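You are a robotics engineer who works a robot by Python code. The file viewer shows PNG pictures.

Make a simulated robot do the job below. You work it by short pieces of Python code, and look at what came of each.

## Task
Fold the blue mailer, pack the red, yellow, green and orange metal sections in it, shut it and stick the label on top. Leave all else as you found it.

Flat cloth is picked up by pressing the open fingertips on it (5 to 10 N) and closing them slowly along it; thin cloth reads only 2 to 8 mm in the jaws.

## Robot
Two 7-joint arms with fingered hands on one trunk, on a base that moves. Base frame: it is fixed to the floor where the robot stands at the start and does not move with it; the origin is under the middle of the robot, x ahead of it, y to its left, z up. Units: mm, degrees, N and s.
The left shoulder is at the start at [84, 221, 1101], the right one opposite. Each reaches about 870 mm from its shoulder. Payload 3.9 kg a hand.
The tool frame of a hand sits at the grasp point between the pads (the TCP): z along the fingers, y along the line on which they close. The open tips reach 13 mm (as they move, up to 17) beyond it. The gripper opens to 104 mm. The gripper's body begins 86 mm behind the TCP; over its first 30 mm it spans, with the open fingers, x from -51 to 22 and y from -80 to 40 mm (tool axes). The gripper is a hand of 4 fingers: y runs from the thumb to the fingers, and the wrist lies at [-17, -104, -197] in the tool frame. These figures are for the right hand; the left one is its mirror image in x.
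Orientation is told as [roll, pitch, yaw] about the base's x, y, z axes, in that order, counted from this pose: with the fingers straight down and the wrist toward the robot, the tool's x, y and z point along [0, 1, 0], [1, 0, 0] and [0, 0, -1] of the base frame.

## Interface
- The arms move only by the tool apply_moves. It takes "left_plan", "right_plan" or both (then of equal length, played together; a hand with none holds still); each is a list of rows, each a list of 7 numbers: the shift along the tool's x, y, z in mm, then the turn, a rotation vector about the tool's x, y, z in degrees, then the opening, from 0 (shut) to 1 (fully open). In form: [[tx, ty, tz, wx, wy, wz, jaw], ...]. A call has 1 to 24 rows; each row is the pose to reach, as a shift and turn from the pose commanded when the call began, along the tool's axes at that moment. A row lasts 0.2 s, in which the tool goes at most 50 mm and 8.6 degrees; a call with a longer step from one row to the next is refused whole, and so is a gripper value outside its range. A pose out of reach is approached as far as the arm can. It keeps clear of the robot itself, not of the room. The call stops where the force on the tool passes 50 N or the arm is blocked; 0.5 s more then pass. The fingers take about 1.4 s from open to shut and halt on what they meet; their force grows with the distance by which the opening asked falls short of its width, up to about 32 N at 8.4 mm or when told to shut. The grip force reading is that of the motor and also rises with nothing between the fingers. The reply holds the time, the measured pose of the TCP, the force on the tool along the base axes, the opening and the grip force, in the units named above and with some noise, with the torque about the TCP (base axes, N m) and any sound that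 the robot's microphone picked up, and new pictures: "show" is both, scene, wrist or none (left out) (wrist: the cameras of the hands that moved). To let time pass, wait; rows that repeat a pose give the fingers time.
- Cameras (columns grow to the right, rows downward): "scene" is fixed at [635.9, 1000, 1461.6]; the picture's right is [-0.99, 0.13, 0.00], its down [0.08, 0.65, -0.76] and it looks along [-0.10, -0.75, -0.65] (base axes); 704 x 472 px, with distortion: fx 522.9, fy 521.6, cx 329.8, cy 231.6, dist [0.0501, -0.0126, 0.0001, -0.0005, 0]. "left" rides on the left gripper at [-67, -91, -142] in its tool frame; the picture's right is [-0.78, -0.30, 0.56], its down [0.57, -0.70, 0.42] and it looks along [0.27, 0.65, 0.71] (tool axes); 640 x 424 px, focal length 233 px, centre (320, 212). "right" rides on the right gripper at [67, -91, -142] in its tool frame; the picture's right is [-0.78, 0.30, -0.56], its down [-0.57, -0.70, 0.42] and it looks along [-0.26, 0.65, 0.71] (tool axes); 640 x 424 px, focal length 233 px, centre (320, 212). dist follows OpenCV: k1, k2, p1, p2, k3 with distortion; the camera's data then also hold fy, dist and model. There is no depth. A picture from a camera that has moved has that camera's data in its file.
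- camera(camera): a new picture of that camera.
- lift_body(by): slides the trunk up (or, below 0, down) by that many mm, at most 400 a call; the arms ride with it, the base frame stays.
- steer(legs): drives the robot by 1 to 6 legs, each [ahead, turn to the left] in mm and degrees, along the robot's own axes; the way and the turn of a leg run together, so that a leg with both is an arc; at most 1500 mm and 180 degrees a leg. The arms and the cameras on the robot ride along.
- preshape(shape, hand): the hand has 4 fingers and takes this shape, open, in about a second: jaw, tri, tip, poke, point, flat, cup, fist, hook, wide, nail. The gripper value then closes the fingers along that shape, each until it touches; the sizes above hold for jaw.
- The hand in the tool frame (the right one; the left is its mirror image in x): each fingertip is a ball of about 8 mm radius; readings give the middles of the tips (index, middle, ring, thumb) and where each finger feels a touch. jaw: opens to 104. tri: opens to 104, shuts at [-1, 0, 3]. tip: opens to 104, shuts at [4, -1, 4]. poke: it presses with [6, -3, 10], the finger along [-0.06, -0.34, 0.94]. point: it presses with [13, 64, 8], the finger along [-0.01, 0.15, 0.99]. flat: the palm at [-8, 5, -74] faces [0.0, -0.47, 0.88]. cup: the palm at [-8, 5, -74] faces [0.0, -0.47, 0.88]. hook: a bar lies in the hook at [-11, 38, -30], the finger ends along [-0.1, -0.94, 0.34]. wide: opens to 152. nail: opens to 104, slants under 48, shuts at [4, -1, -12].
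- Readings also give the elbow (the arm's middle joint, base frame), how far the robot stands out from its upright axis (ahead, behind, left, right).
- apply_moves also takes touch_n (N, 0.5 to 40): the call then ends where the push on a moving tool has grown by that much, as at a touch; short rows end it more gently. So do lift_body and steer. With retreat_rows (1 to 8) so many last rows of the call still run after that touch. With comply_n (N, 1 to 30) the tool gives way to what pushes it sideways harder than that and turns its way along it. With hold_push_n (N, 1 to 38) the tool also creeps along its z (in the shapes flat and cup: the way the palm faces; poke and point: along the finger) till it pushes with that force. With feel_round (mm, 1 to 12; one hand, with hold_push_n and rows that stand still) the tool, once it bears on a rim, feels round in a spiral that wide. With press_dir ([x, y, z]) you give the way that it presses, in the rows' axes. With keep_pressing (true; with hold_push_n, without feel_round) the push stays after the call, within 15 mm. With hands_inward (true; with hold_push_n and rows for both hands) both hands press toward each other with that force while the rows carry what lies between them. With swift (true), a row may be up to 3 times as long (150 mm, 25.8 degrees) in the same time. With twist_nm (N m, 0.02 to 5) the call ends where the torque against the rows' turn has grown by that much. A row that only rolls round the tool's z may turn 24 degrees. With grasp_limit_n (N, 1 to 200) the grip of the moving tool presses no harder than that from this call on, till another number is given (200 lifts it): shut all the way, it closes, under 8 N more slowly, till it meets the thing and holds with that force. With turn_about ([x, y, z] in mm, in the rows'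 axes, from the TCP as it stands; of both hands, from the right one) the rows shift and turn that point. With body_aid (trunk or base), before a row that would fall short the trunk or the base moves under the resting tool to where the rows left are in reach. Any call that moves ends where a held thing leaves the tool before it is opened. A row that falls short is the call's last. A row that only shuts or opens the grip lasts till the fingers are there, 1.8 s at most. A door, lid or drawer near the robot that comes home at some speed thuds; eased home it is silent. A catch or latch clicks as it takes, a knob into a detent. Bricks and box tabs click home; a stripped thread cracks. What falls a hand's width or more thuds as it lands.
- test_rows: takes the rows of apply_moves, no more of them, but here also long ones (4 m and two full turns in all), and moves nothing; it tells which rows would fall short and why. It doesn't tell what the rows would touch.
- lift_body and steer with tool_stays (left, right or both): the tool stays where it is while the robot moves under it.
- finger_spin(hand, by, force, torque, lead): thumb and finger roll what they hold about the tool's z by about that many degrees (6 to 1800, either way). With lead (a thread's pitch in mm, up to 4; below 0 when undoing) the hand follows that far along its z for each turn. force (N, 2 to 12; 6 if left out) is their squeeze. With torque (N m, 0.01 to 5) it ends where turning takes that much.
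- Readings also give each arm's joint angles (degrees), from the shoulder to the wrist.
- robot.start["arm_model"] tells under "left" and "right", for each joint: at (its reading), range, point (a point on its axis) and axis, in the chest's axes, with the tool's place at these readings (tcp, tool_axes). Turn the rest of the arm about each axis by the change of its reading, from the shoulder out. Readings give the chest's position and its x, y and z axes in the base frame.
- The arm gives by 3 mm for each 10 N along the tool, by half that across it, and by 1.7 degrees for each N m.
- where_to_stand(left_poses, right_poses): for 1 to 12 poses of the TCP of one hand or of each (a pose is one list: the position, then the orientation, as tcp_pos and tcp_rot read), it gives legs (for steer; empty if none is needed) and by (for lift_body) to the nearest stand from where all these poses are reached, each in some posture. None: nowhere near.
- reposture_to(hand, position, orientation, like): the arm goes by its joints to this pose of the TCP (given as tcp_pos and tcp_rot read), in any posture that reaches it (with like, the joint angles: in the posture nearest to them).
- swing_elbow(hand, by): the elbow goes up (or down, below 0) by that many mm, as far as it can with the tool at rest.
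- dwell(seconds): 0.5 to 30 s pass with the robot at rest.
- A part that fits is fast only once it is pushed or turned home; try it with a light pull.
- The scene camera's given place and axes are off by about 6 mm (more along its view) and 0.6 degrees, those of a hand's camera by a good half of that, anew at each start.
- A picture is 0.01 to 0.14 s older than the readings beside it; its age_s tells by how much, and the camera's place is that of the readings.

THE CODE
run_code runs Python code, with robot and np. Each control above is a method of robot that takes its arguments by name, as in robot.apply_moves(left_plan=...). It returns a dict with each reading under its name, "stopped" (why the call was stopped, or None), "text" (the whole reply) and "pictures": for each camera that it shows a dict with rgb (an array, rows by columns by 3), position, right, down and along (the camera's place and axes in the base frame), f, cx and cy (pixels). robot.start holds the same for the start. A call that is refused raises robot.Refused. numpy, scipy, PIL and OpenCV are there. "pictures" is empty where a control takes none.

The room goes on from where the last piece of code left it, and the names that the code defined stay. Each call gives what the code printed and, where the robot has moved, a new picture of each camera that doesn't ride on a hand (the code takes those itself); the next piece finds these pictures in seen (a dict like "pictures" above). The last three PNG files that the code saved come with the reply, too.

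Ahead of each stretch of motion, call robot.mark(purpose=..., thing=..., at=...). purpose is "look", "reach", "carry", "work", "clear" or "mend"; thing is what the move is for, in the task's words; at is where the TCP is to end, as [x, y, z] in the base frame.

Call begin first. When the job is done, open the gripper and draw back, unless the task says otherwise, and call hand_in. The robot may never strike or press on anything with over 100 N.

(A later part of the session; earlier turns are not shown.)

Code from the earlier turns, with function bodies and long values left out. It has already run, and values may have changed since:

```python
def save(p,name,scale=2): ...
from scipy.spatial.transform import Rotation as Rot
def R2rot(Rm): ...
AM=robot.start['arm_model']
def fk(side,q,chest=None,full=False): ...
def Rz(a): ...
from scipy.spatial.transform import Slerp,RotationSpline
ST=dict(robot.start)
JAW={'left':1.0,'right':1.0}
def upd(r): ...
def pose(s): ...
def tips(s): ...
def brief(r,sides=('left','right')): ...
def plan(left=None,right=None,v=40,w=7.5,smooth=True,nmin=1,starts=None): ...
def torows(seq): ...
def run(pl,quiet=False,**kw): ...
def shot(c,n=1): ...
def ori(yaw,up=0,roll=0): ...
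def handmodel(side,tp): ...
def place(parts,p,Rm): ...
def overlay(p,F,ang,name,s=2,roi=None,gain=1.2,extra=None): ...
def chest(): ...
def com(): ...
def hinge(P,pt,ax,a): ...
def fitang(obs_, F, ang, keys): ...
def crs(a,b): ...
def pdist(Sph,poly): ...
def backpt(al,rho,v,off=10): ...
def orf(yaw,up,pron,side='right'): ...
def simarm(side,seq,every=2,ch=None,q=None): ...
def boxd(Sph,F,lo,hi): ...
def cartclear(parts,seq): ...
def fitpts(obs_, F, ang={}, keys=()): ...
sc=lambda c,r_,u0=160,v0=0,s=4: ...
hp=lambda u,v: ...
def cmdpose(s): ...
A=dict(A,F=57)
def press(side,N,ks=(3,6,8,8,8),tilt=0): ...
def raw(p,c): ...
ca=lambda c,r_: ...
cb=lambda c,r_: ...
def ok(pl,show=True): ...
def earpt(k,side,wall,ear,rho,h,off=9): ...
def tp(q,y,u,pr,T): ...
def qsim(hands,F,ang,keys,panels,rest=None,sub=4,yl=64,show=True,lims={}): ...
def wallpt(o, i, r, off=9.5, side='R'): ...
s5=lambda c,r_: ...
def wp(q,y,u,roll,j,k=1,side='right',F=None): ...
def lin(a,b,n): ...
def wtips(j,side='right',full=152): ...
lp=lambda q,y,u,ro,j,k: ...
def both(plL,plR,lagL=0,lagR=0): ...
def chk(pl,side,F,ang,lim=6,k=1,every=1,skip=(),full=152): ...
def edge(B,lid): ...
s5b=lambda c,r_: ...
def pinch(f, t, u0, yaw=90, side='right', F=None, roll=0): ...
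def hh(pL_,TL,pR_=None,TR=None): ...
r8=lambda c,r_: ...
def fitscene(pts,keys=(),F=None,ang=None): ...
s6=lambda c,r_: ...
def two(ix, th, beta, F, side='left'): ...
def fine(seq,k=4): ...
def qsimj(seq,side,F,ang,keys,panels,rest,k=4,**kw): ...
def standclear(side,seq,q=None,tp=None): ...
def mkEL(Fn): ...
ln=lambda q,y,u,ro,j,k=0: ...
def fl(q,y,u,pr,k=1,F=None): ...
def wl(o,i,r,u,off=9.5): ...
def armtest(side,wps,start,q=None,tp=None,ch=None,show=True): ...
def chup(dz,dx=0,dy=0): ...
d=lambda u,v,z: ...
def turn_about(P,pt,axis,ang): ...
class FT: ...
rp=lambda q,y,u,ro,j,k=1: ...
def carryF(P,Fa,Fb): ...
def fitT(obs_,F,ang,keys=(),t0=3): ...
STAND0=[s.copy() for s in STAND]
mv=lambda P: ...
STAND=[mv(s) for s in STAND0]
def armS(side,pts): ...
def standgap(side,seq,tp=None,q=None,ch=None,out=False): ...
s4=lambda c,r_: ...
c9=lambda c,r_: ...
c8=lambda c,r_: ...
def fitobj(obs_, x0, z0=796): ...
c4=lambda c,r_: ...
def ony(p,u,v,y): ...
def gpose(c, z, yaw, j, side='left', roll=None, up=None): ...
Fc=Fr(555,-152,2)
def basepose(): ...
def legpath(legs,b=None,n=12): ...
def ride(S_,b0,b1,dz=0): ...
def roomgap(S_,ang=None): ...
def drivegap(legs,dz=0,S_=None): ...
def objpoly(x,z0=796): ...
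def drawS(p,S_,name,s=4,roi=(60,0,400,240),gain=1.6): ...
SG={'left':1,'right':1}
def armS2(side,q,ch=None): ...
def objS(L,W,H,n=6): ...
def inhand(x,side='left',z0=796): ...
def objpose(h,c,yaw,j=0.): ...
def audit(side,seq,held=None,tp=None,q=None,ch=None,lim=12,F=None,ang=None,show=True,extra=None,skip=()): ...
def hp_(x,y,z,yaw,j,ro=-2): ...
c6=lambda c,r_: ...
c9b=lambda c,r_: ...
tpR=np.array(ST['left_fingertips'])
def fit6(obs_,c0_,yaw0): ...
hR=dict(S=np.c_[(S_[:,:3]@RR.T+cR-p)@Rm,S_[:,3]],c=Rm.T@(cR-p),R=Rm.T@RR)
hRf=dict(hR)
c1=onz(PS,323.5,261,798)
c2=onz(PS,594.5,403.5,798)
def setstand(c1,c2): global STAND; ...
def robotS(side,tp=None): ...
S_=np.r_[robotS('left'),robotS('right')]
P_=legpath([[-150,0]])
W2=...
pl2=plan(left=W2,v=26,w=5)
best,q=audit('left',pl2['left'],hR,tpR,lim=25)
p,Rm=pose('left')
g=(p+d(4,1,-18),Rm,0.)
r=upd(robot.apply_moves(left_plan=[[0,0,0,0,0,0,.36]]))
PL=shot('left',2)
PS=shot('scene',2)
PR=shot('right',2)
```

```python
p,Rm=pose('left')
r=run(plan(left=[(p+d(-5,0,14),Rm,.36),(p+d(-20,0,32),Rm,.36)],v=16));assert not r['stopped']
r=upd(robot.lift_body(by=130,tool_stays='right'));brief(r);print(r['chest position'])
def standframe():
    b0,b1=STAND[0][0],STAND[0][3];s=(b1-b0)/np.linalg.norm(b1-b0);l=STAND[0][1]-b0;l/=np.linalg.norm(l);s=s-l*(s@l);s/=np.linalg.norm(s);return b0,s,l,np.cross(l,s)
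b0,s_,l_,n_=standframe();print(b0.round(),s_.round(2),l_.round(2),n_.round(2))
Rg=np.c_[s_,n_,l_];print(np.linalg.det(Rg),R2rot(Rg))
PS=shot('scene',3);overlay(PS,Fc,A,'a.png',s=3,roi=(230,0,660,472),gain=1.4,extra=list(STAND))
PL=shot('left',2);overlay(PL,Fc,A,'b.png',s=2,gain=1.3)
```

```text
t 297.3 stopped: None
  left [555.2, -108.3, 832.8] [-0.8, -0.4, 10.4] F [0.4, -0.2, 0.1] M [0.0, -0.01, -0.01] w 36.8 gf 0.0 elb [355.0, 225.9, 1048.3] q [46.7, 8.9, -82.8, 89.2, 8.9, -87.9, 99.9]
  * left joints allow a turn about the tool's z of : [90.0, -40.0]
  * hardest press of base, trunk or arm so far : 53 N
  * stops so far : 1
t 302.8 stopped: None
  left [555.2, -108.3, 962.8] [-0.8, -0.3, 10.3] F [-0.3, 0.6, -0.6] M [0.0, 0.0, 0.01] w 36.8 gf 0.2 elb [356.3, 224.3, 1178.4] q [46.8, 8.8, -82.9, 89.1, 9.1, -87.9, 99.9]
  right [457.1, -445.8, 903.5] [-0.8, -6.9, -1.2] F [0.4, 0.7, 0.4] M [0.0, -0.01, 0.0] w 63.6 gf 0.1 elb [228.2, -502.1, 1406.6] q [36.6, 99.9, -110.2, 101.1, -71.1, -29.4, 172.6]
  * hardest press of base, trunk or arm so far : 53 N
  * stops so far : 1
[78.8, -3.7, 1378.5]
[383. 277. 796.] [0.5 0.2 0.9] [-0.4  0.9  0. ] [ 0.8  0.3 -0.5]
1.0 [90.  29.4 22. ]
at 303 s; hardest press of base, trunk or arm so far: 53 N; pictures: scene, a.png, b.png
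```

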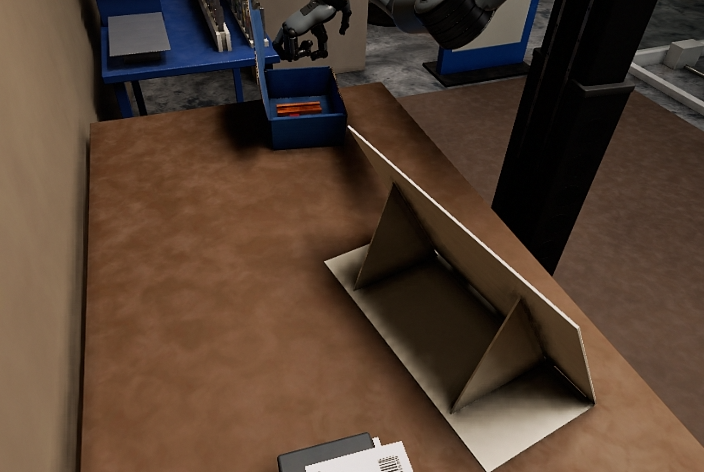

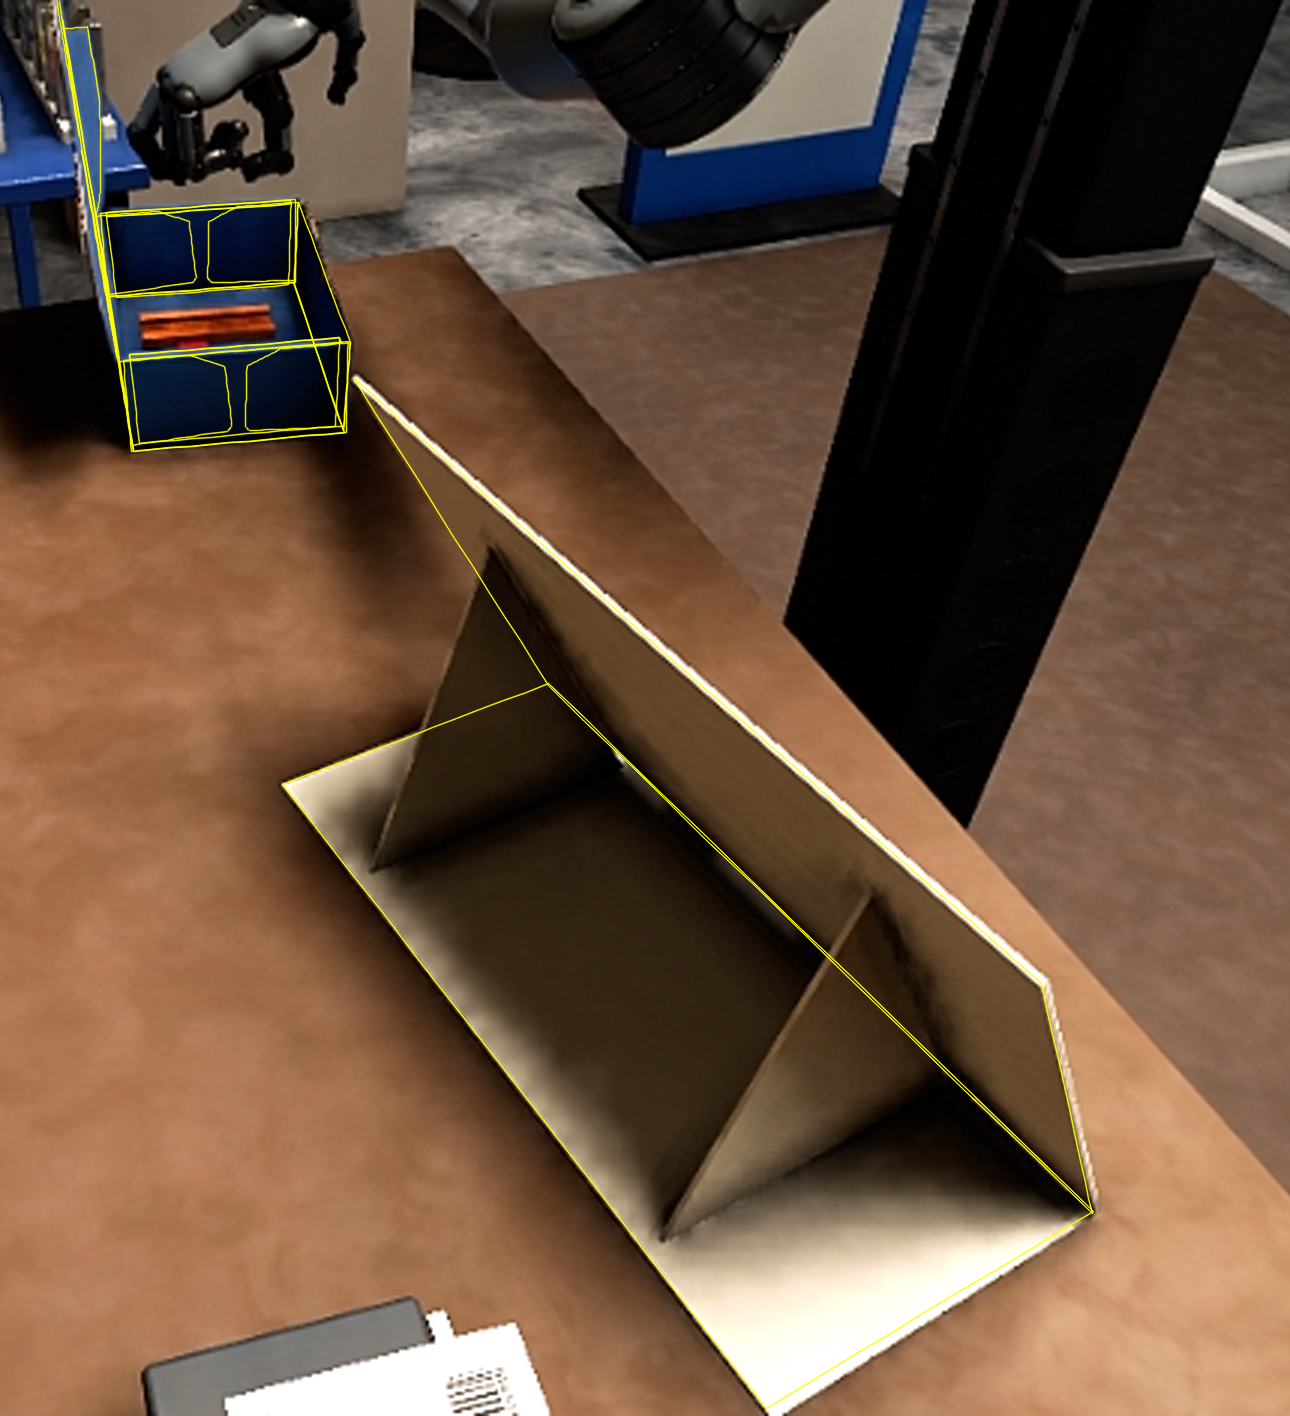

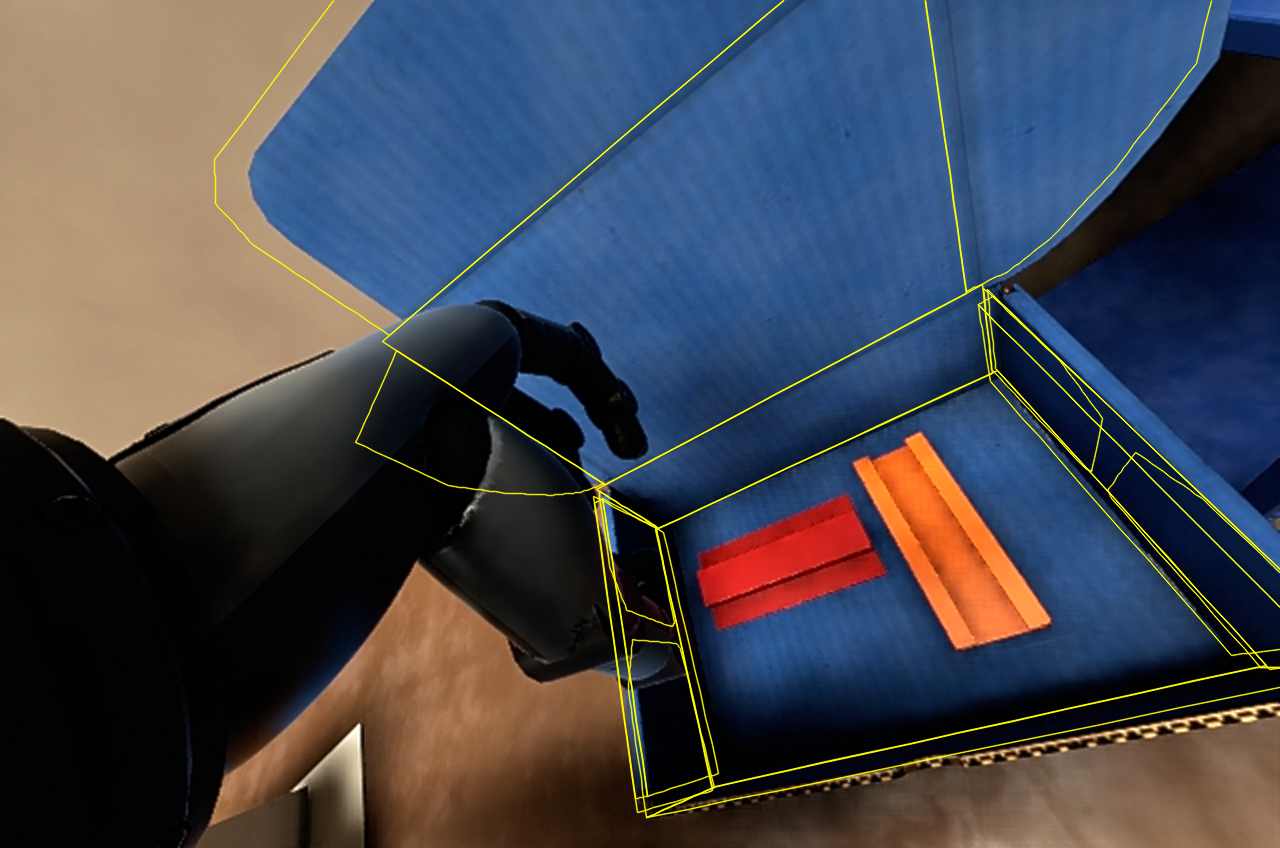

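```python
SG['right']=-1
pR=(*pose('right'),JAW['right'])
gS=(b0+125*s_+30*l_+2*n_,Rg,.4);preS=(gS[0]-85*l_,Rg,.4)
def mixR(Ra,Rb,f): return Slerp([0,1],Rot.from_matrix([Ra,Rb]))(f).as_matrix()
WS=[(np.array([410,-260,935.]),mixR(pR[1],Rg,.3),.4),(np.array([385,-40,935.]),mixR(pR[1],Rg,.7),.4),(np.array([440,150,912.]),mixR(pR[1],Rg,.95),.4),preS,gS]
pl=plan(right=WS,v=42,w=7)
LS=robotS('left');othr=lambda S_: (np.linalg.norm(S_[:,None,:3]-LS[None,:,:3],axis=2)-S_[:,None,3]-LS[None,:,3]).min()
best,q=audit('right',pl['right'][:-4],lim=80,extra={'left':othr});print(ok(pl),gS[0].round())
simarm('right',pl['right'],every=3);
print(robot.test_rows(right_plan=torows([pl['right'][0],pl['right'][-1]]))['text'])
```

```text
{'F': (24, 'palm', 14), 'oL': (22, 'palm', 14), 'iL': (26, 'palm', 14), 'oR': (43, 'ring', 6), 'iR': (48, 'ring', 6), 'stand': (68, 'index', 18), 'table': (47, 'ring', 18), 'left': (-29, 'cam', 12)} e 20 q [ 13.  14. -64.  65. -37.  20. 164.] elb [ 252. -253. 1098.]
right hand would fall short: row 12, 13, 14, 15, 16, 17, 18, 19, 20, 21, 22 (row 12: the arm would meet the other arm; short by 9.0 mm and 1.0 degrees; another posture of the arm reaches the last pose; with body_aid the robot looks for a place from which the rows are in reach)
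False [431. 329. 904.]
0 [ 457. -446.  904.] q [  36.  101. -109.  102.  -71.  -29.  172.] e 2 elb [ 226. -504. 1410.] wr [ 329. -457. 1086.]
1 [ 453. -433.  907.] q [  35.  102. -107.  104.  -71.  -27.  172.] e 4 elb [ 223. -504. 1413.] wr [ 328. -450. 1091.]
2 [ 444. -404.  914.] q [  32.  103. -104.  108.  -72.  -25.  172.] e 8 elb [ 218. -504. 1418.] wr [ 326. -434. 1101.]
3 [ 433. -367.  922.] q [ 27. 104. -97. 112. -71. -21. 172.] e 15 elb [ 212. -504. 1422.] wr [ 324. -413. 1112.]
4 [ 424. -329.  929.] q [ 19. 104. -87. 116. -70. -18. 172.] e 20 elb [ 208. -505. 1421.] wr [ 323. -392. 1119.]
5 [ 415. -290.  934.] q [  5. 102. -72. 119. -67. -15. 172.] e 17 elb [ 202. -507. 1410.] wr [ 324. -369. 1121.]
6 [ 408. -250.  935.] q [ -6.  98. -60. 120. -62. -11. 172.] e 1 elb [ 192. -510. 1389.] wr [ 326. -348. 1118.]
9 [ 391. -133.  935.] q [ -0.  83. -65. 119. -56.  -3. 172.] e 0 elb [ 198. -503. 1314.] wr [ 337. -283. 1091.]
12 [387. -15. 934.] q [  3.  63. -67. 110. -50.   3. 172.] e 0 elb [ 209. -464. 1221.] wr [ 353. -205. 1047.]
15 [423.  98. 919.] q [  8.  39. -67.  91. -44.  12. 170.] e 0 elb [ 232. -374. 1136.] wr [ 400. -112.  991.]
18 [458. 213. 906.] q [ 13.  14. -64.  65. -37.  20. 164.] e 0 elb [ 252. -253. 1098.] wr [439.  -6. 948.]
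21 [438. 318. 904.] q [ 15.  -7. -62.  46. -34.  19. 155.] e 0 elb [ 247. -151. 1103.] wr [420.  98. 941.]
22 [431. 329. 904.] q [ 15.  -9. -62.  45. -34.  19. 153.] e 0 elb [ 242. -142. 1105.] wr [412. 109. 941.]
right hand would fall short: row 1 (row 1: the arm would meet the other arm; short by 429.0 mm and 52.0 degrees; another posture of the arm reaches the last pose; with body_aid the robot looks for a place from which the rows are in reach)
right fingertips at the last pose, as now bent (base frame): [[465.0, 348.0, 894.0], [456.0, 344.0, 875.0], [447.0, 337.0, 856.0], [397.0, 320.0, 924.0]]
at 303 s; hardest press of base, trunk or arm so far: 53 N; pictures: scene
```

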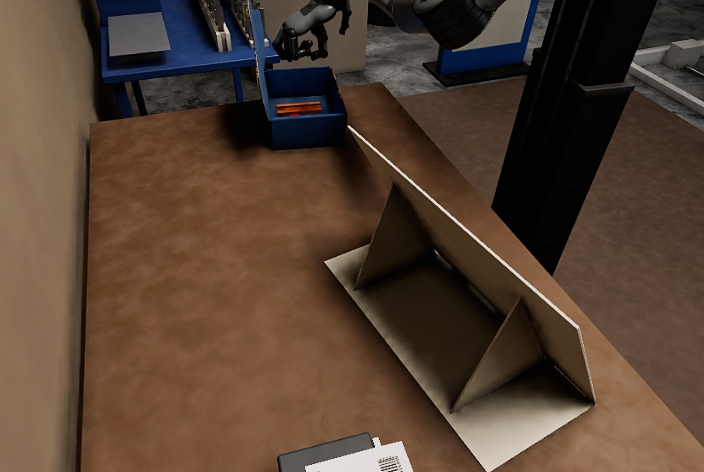

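```python
pLn=(*pose('left'),JAW['left']);travL=(np.array([610,190,1135.]),ori(4,18,0),.5)
plL=plan(left=[(np.array([555,-60,1060.]),ori(8,6,0),.4),(np.array([580,70,1125.]),ori(6,13,0),.45),travL],v=42,w=7)
tpN=np.array(ST['left_fingertips']);best,qL=audit('left',plL['left'],tp=tpN,lim=80);print(len(plL['left']))
LS=np.concatenate(list(place(handmodel('left',tpN),*travL[:2]).values())+list(armS2('left',qL).values()))
WS=[(np.array([405,-260,925.]),mixR(pR[1],Rg,.3),.4),(np.array([375,-40,925.]),mixR(pR[1],Rg,.7),.4),(np.array([436,150,910.]),mixR(pR[1],Rg,.95),.4),preS]
plR=plan(right=WS,v=42,w=7);best,q=audit('right',plR['right'],lim=80,extra={'left':othr})
pl=both(plL,plR,0,2);print(len(pl['left']),ok(pl))
```

```text
{'lid': (29, 'index', 0), 'T': (33, 'index', 2), 'dL': (65, 'index', 2), 'stand': (140, 'upper', 4)} e 0 q [ 35.  70. -60. 134.   8. -69.  84.] elb [ 251.  482. 1298.]
12
{'F': (23, 'palm', 14), 'oL': (22, 'palm', 14), 'iL': (28, 'palm', 14), 'oR': (40, 'ring', 6), 'iR': (45, 'ring', 6), 'stand': (44, 'thumb', 20), 'table': (44, 'ring', 20)} e 19 q [ 15.   5. -62.  56. -37.  22. 162.] elb [ 254. -211. 1097.]
23 True
at 303 s; hardest press of base, trunk or arm so far: 53 N; pictures: scene
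```

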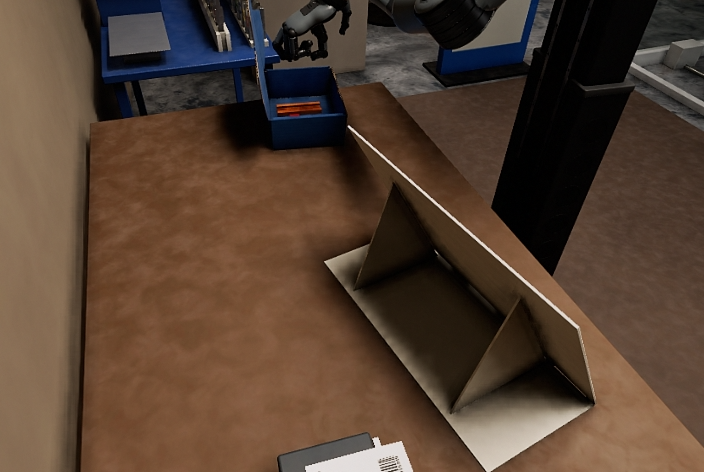

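```python
WS=[(np.array([400,-260,935.]),mixR(pR[1],Rg,.3),.4),(np.array([368,-40,938.]),mixR(pR[1],Rg,.7),.4),(np.array([430,150,918.]),mixR(pR[1],Rg,.95),.4),preS]
plR=plan(right=WS,v=40,w=7);best,q=audit('right',plR['right'],lim=60,extra={'left':othr})
pl=both(plL,plR,0,2);assert ok(pl) and best['stand'][0]>25 and best['F'][0]>20
robot.mark(purpose='mend',thing='instruction stand',at=gS[0].round().tolist())
r=run(pl)
PS=shot('scene',3);overlay(PS,Fc,A,'a.png',s=3,roi=(230,0,660,472),gain=1.4,extra=list(STAND))
PR=shot('right',2);overlay(PR,Fc,None,'b.png',s=2,gain=1.3,extra=list(STAND))
PL=shot('left',2);save(PL,'c.png',2)
```

```text
{'F': (34, 'palm', 15), 'oL': (33, 'palm', 15), 'iL': (39, 'wr', 19), 'oR': (52, 'middle', 6), 'iR': (56, 'middle', 6), 'stand': (44, 'thumb', 21), 'table': (44, 'ring', 21)} e 22 q [ 15.   6. -62.  56. -36.  21. 161.] elb [ 256. -212. 1097.]
t 308.4 stopped: None
  left [610.8, 192.5, 1134.9] [-0.1, -17.6, 4.3] F [1.2, 0.1, -0.2] M [-0.01, 0.02, 0.0] w 51.7 gf 0.1 elb [252.9, 481.3, 1300.2] q [35.9, 69.8, -60.5, 133.3, 7.5, -68.9, 85.0]
  right [462.9, 252.7, 903.1] [89.5, 29.3, 21.6] F [-0.5, -0.3, 0.0] M [0.03, -0.01, 0.0] w 61.5 gf 0.0 elb [278.3, -220.8, 1106.5] q [19.8, 8.5, -72.6, 59.7, -10.8, 16.2, 145.3]
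  * left joints allow a turn about the tool's z of : [60.0, -80.0]
  * right joints allow a turn about the tool's z of : [40.0, -20.0]
  * hardest press of base, trunk or arm so far : 53 N
  * stops so far : 1
at 308 s; hardest press of base, trunk or arm so far: 53 N; pictures: scene, a.png, b.png, c.png
```

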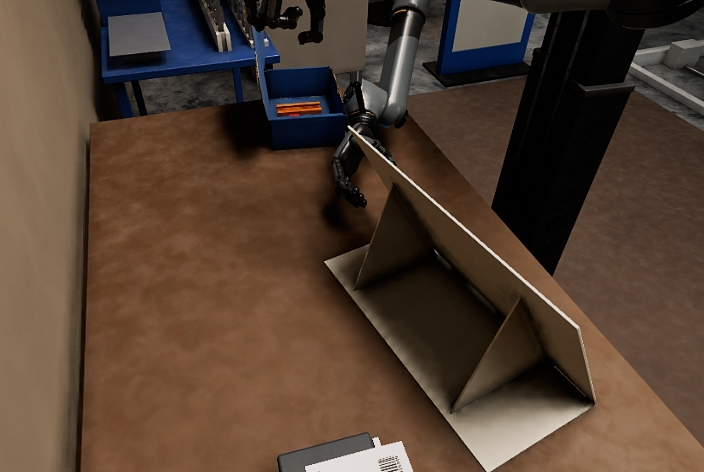

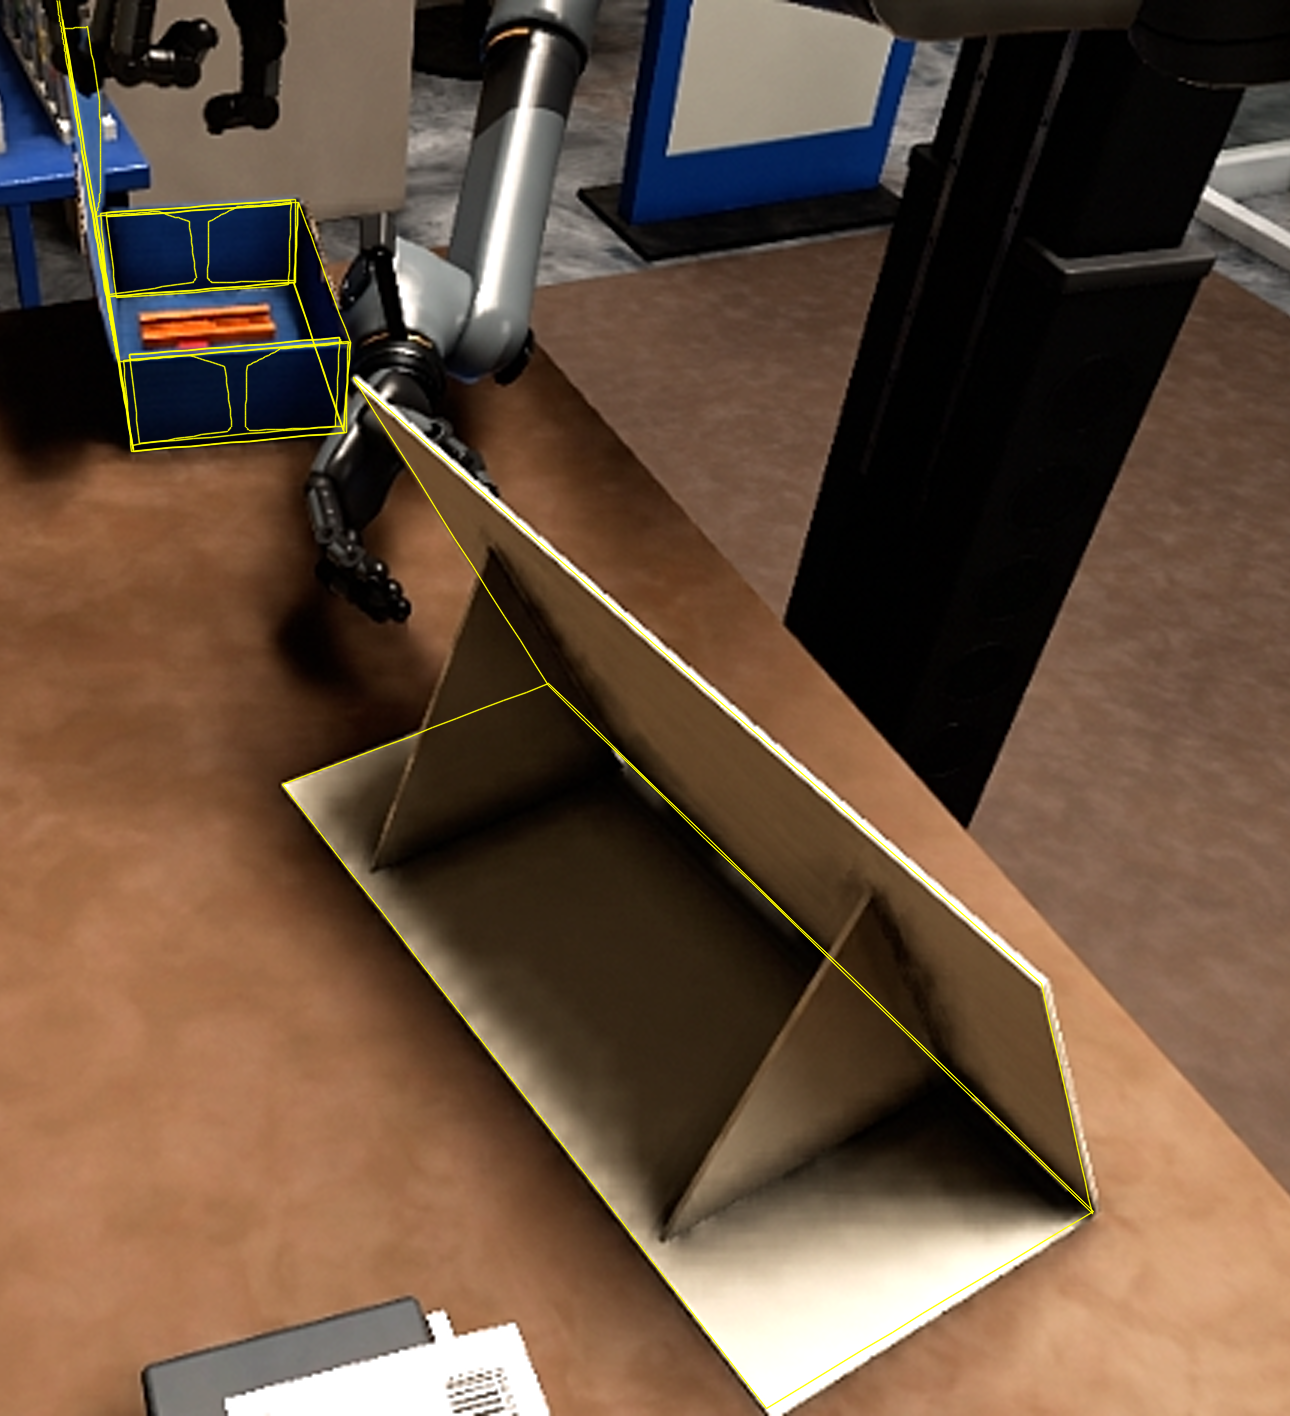

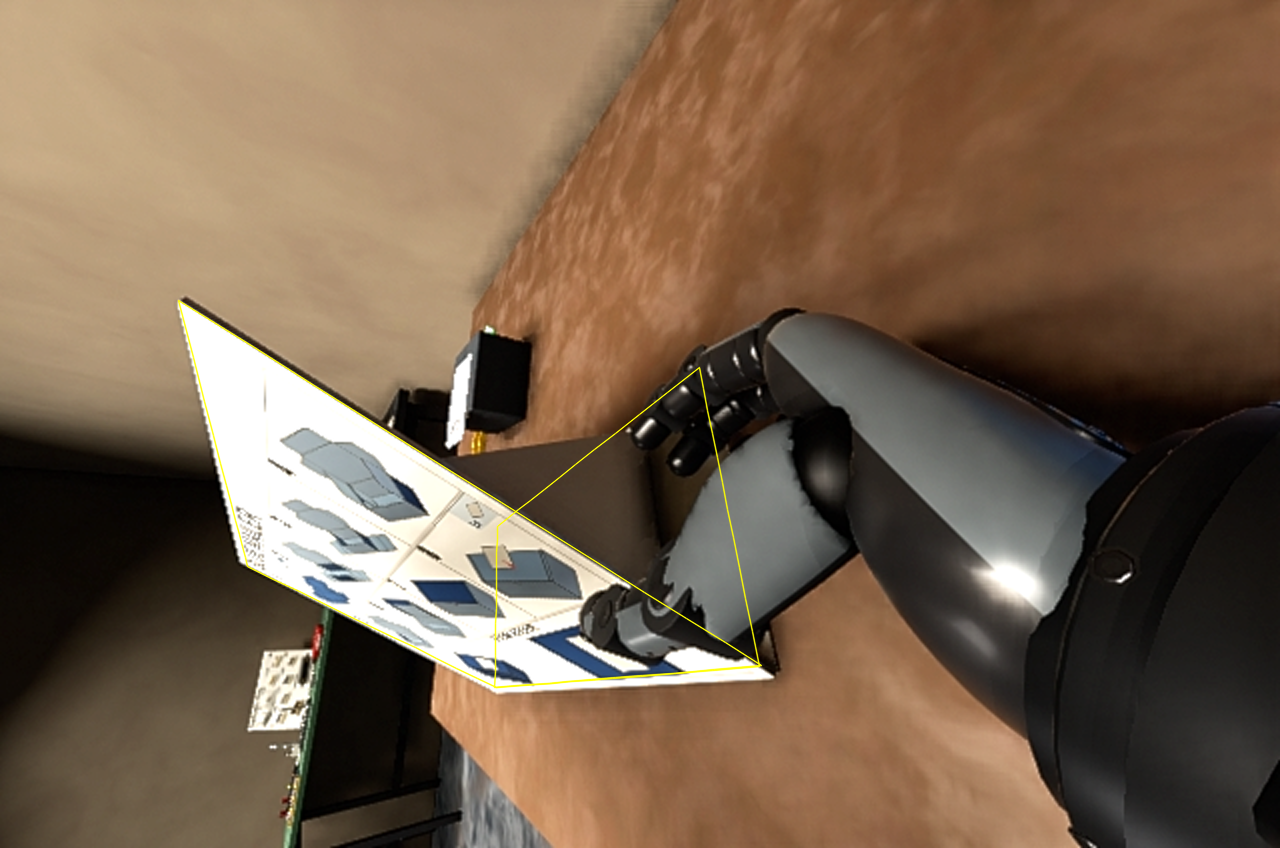

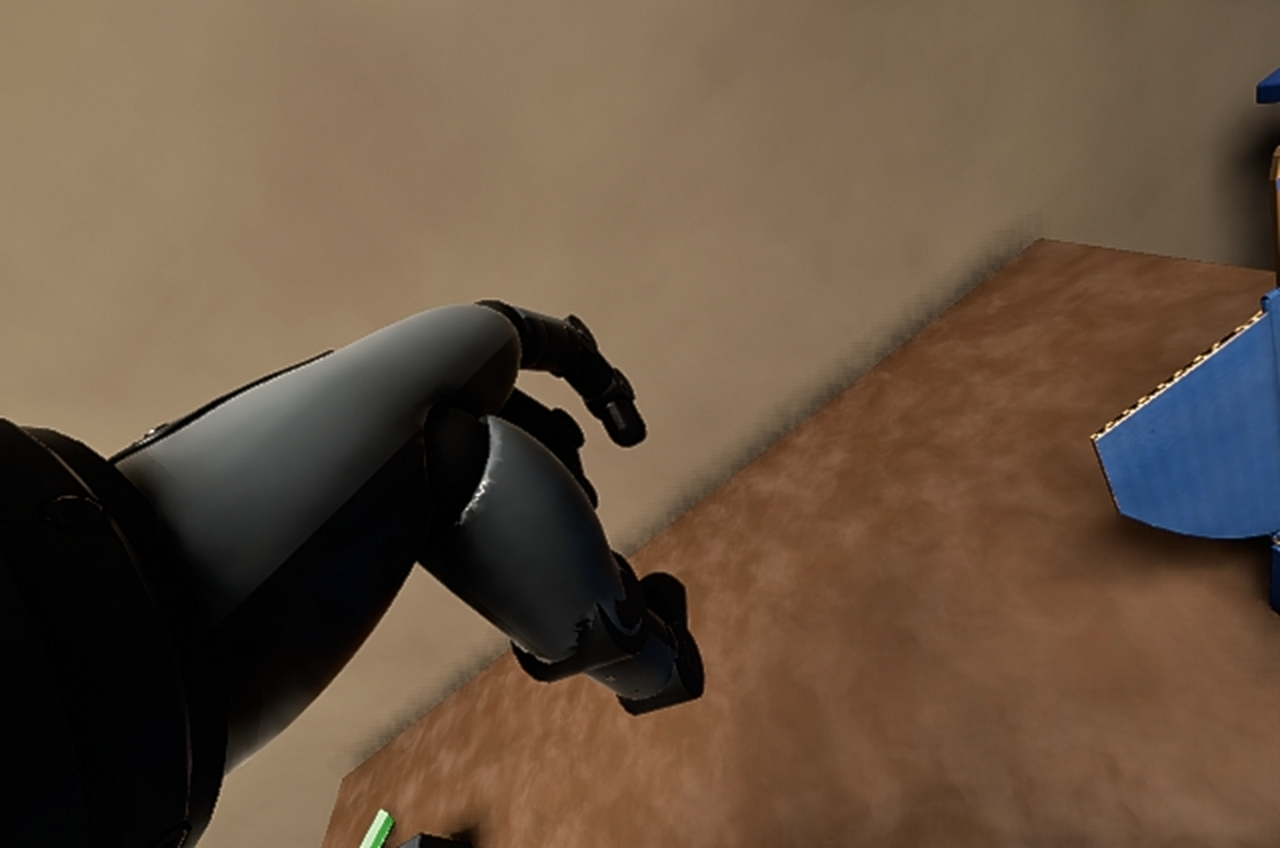

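```python
gS=(b0+125*s_+26*l_-1*n_,Rg,.4)
pl=plan(right=[gS],v=22);assert ok(pl);r=run(pl,touch_n=6);assert not r['stopped']
r=upd(robot.apply_moves(right_plan=[[0,0,0,0,0,0,0.]],grasp_limit_n=18));JAW['right']=0.;brief(r,['right'])
Q=Rz(-4.7);p,Rm=pose('right');tgt=((p-STAND[1].mean(0))@Q.T+STAND0[1].mean(0),Q@Rm,0.);print((tgt[0]-p).round())
pl=plan(right=[tgt],v=9,w=1.5);assert ok(pl);r=run(pl,touch_n=14)
PS=shot('scene',3);overlay(PS,Fc,A,'a.png',s=3,roi=(230,0,660,472),gain=1.4,extra=list(STAND0))
```

```text
t 311.9 stopped: None
  right [427.7, 321.4, 908.0] [90.4, 29.6, 22.4] F [0.4, 0.5, 0.8] M [0.01, 0.02, 0.0] w 61.5 gf 0.1 elb [256.1, -162.8, 1103.3] q [18.5, -3.3, -72.4, 51.9, -9.5, 13.6, 139.9]
  * right joints allow a turn about the tool's z of : [40.0, 0.0]
  * hardest press of base, trunk or arm so far : 53 N
  * stops so far : 1
t 315.0 stopped: None
  right [426.0, 322.2, 908.8] [90.4, 29.3, 22.3] F [0.3, 0.7, 1.6] M [0.03, -0.12, -0.02] w 0.8 gf 17.8 elb [256.1, -162.8, 1103.3] q [18.3, -3.3, -72.3, 52.0, -9.6, 13.5, 139.7]
  * left_mean force : [0.06, 0.01, -0.08]
  * right_mean force : [-0.12, 0.03, 0.05]
  * right_touch : [[6.4, -1.0, 1.2], [-10.3, -1.1, 3.9], [-29.8, -1.0, 1.5], [0.0, -3.9, 2.0]]
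  * right joints allow a turn about the tool's z of : [40.0, 0.0]
  * hardest press of base, trunk or arm so far : 53 N
  * stops so far : 1
[-60.   5.   0.]
t 317.9 stopped: None
  right [369.7, 327.0, 907.7] [90.5, 29.1, 17.8] F [2.0, -1.0, 3.9] M [0.07, -0.11, -0.03] w 0.1 gf 18.1 elb [190.0, -167.2, 1093.9] q [3.4, -4.6, -69.0, 62.4, -3.0, 5.5, 118.6]
  * right_touch : [[6.8, -0.9, 2.2], [-10.7, -0.5, 3.6], [-29.9, -1.3, 0.9], [-0.2, -4.4, 2.0]]
  * right joints allow a turn about the tool's z of : [100.0, 0.0]
  * hardest press of base, trunk or arm so far : 53 N
  * stops so far : 1
at 318 s; hardest press of base, trunk or arm so far: 53 N; pictures: scene, a.png
```

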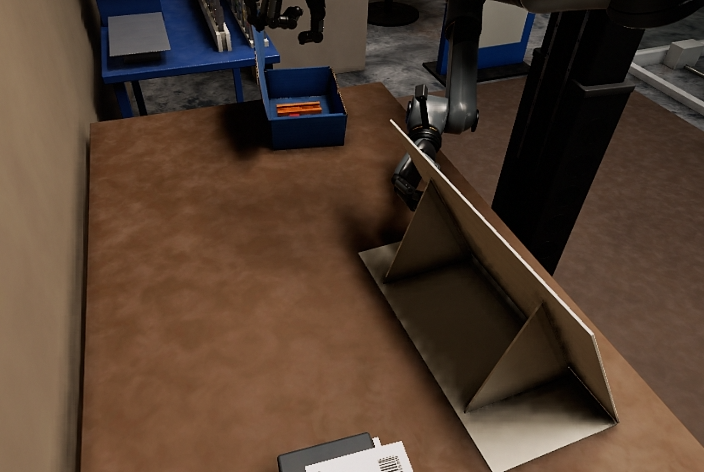

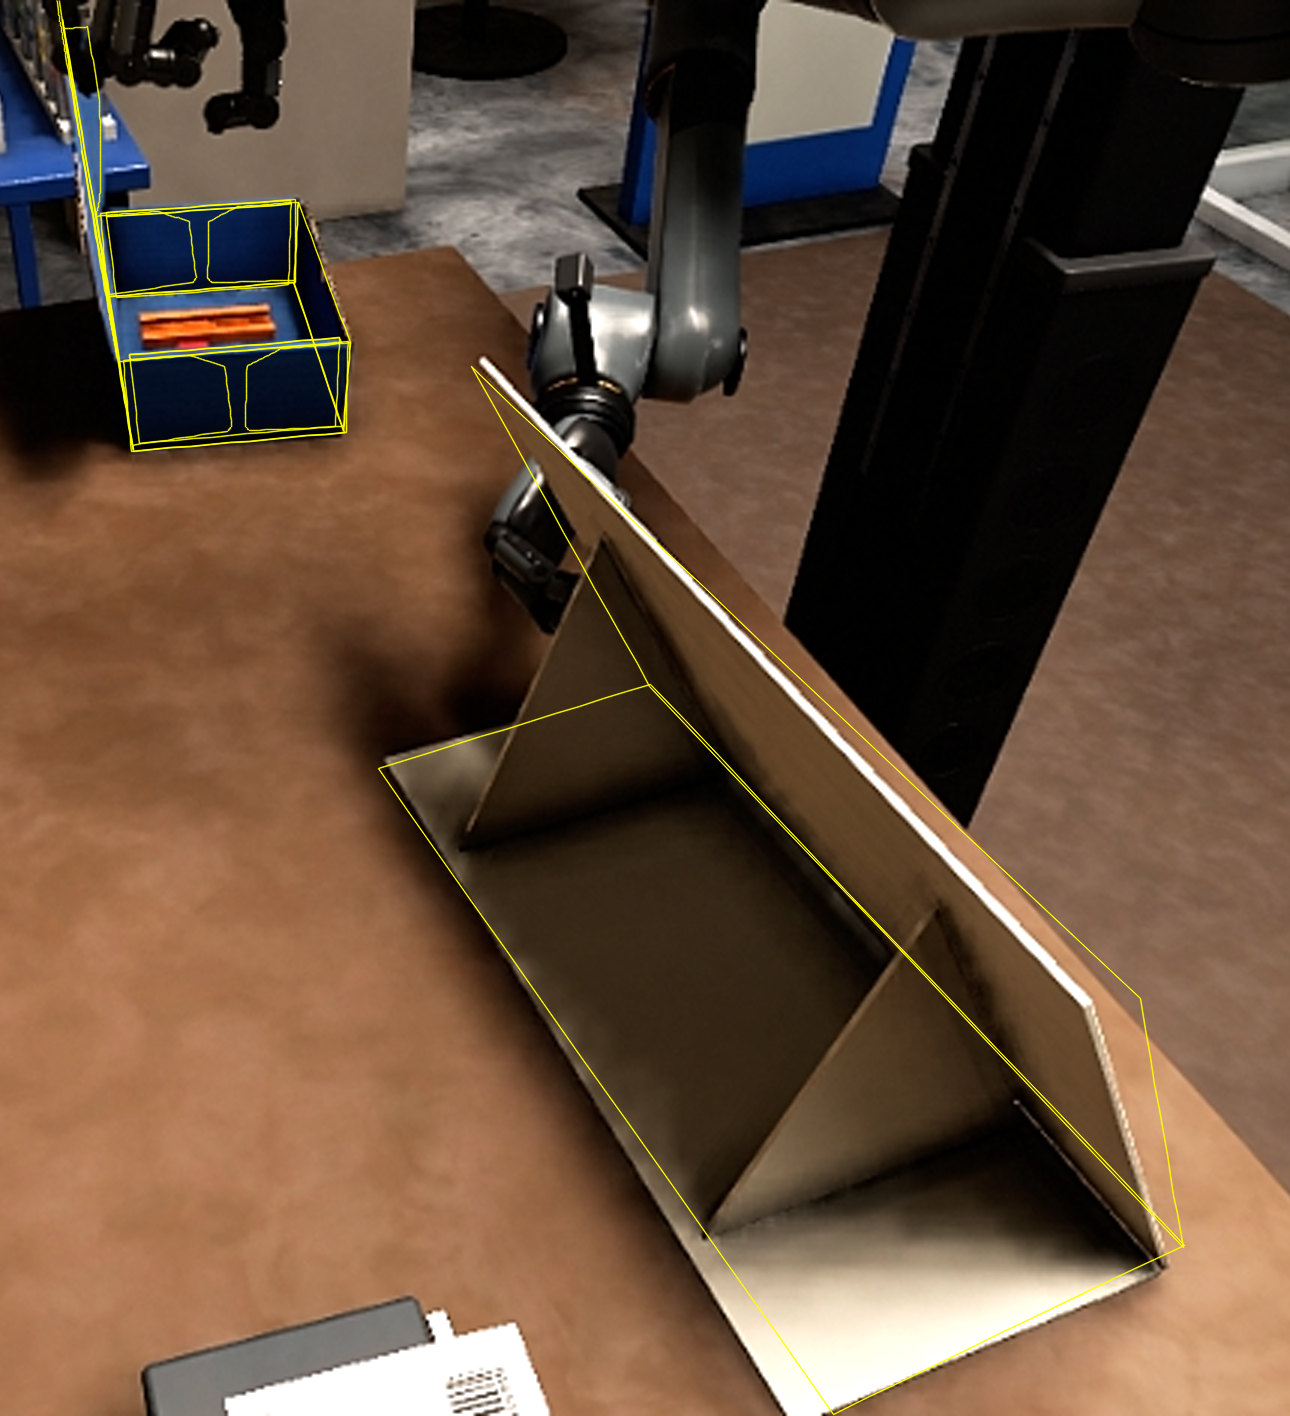

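```python
import inspect
PS=shot('scene',3);PL=shot('left',2);PR=shot('right',2)
save(PS,'s.png',2);save(PL,'l.png',2);save(PR,'r.png',2)
print(pose('right')[0],pose('left')[0],basepose(),chest()[0])
```

```text
[369.7 327.  907.7] [ 610.5  192.1 1135.2] [76.8 -2.2  4. ] [  79.6   -3.2 1379. ]
at 318 s; hardest press of base, trunk or arm so far: 53 N; pictures: s.png, l.png, r.png
```

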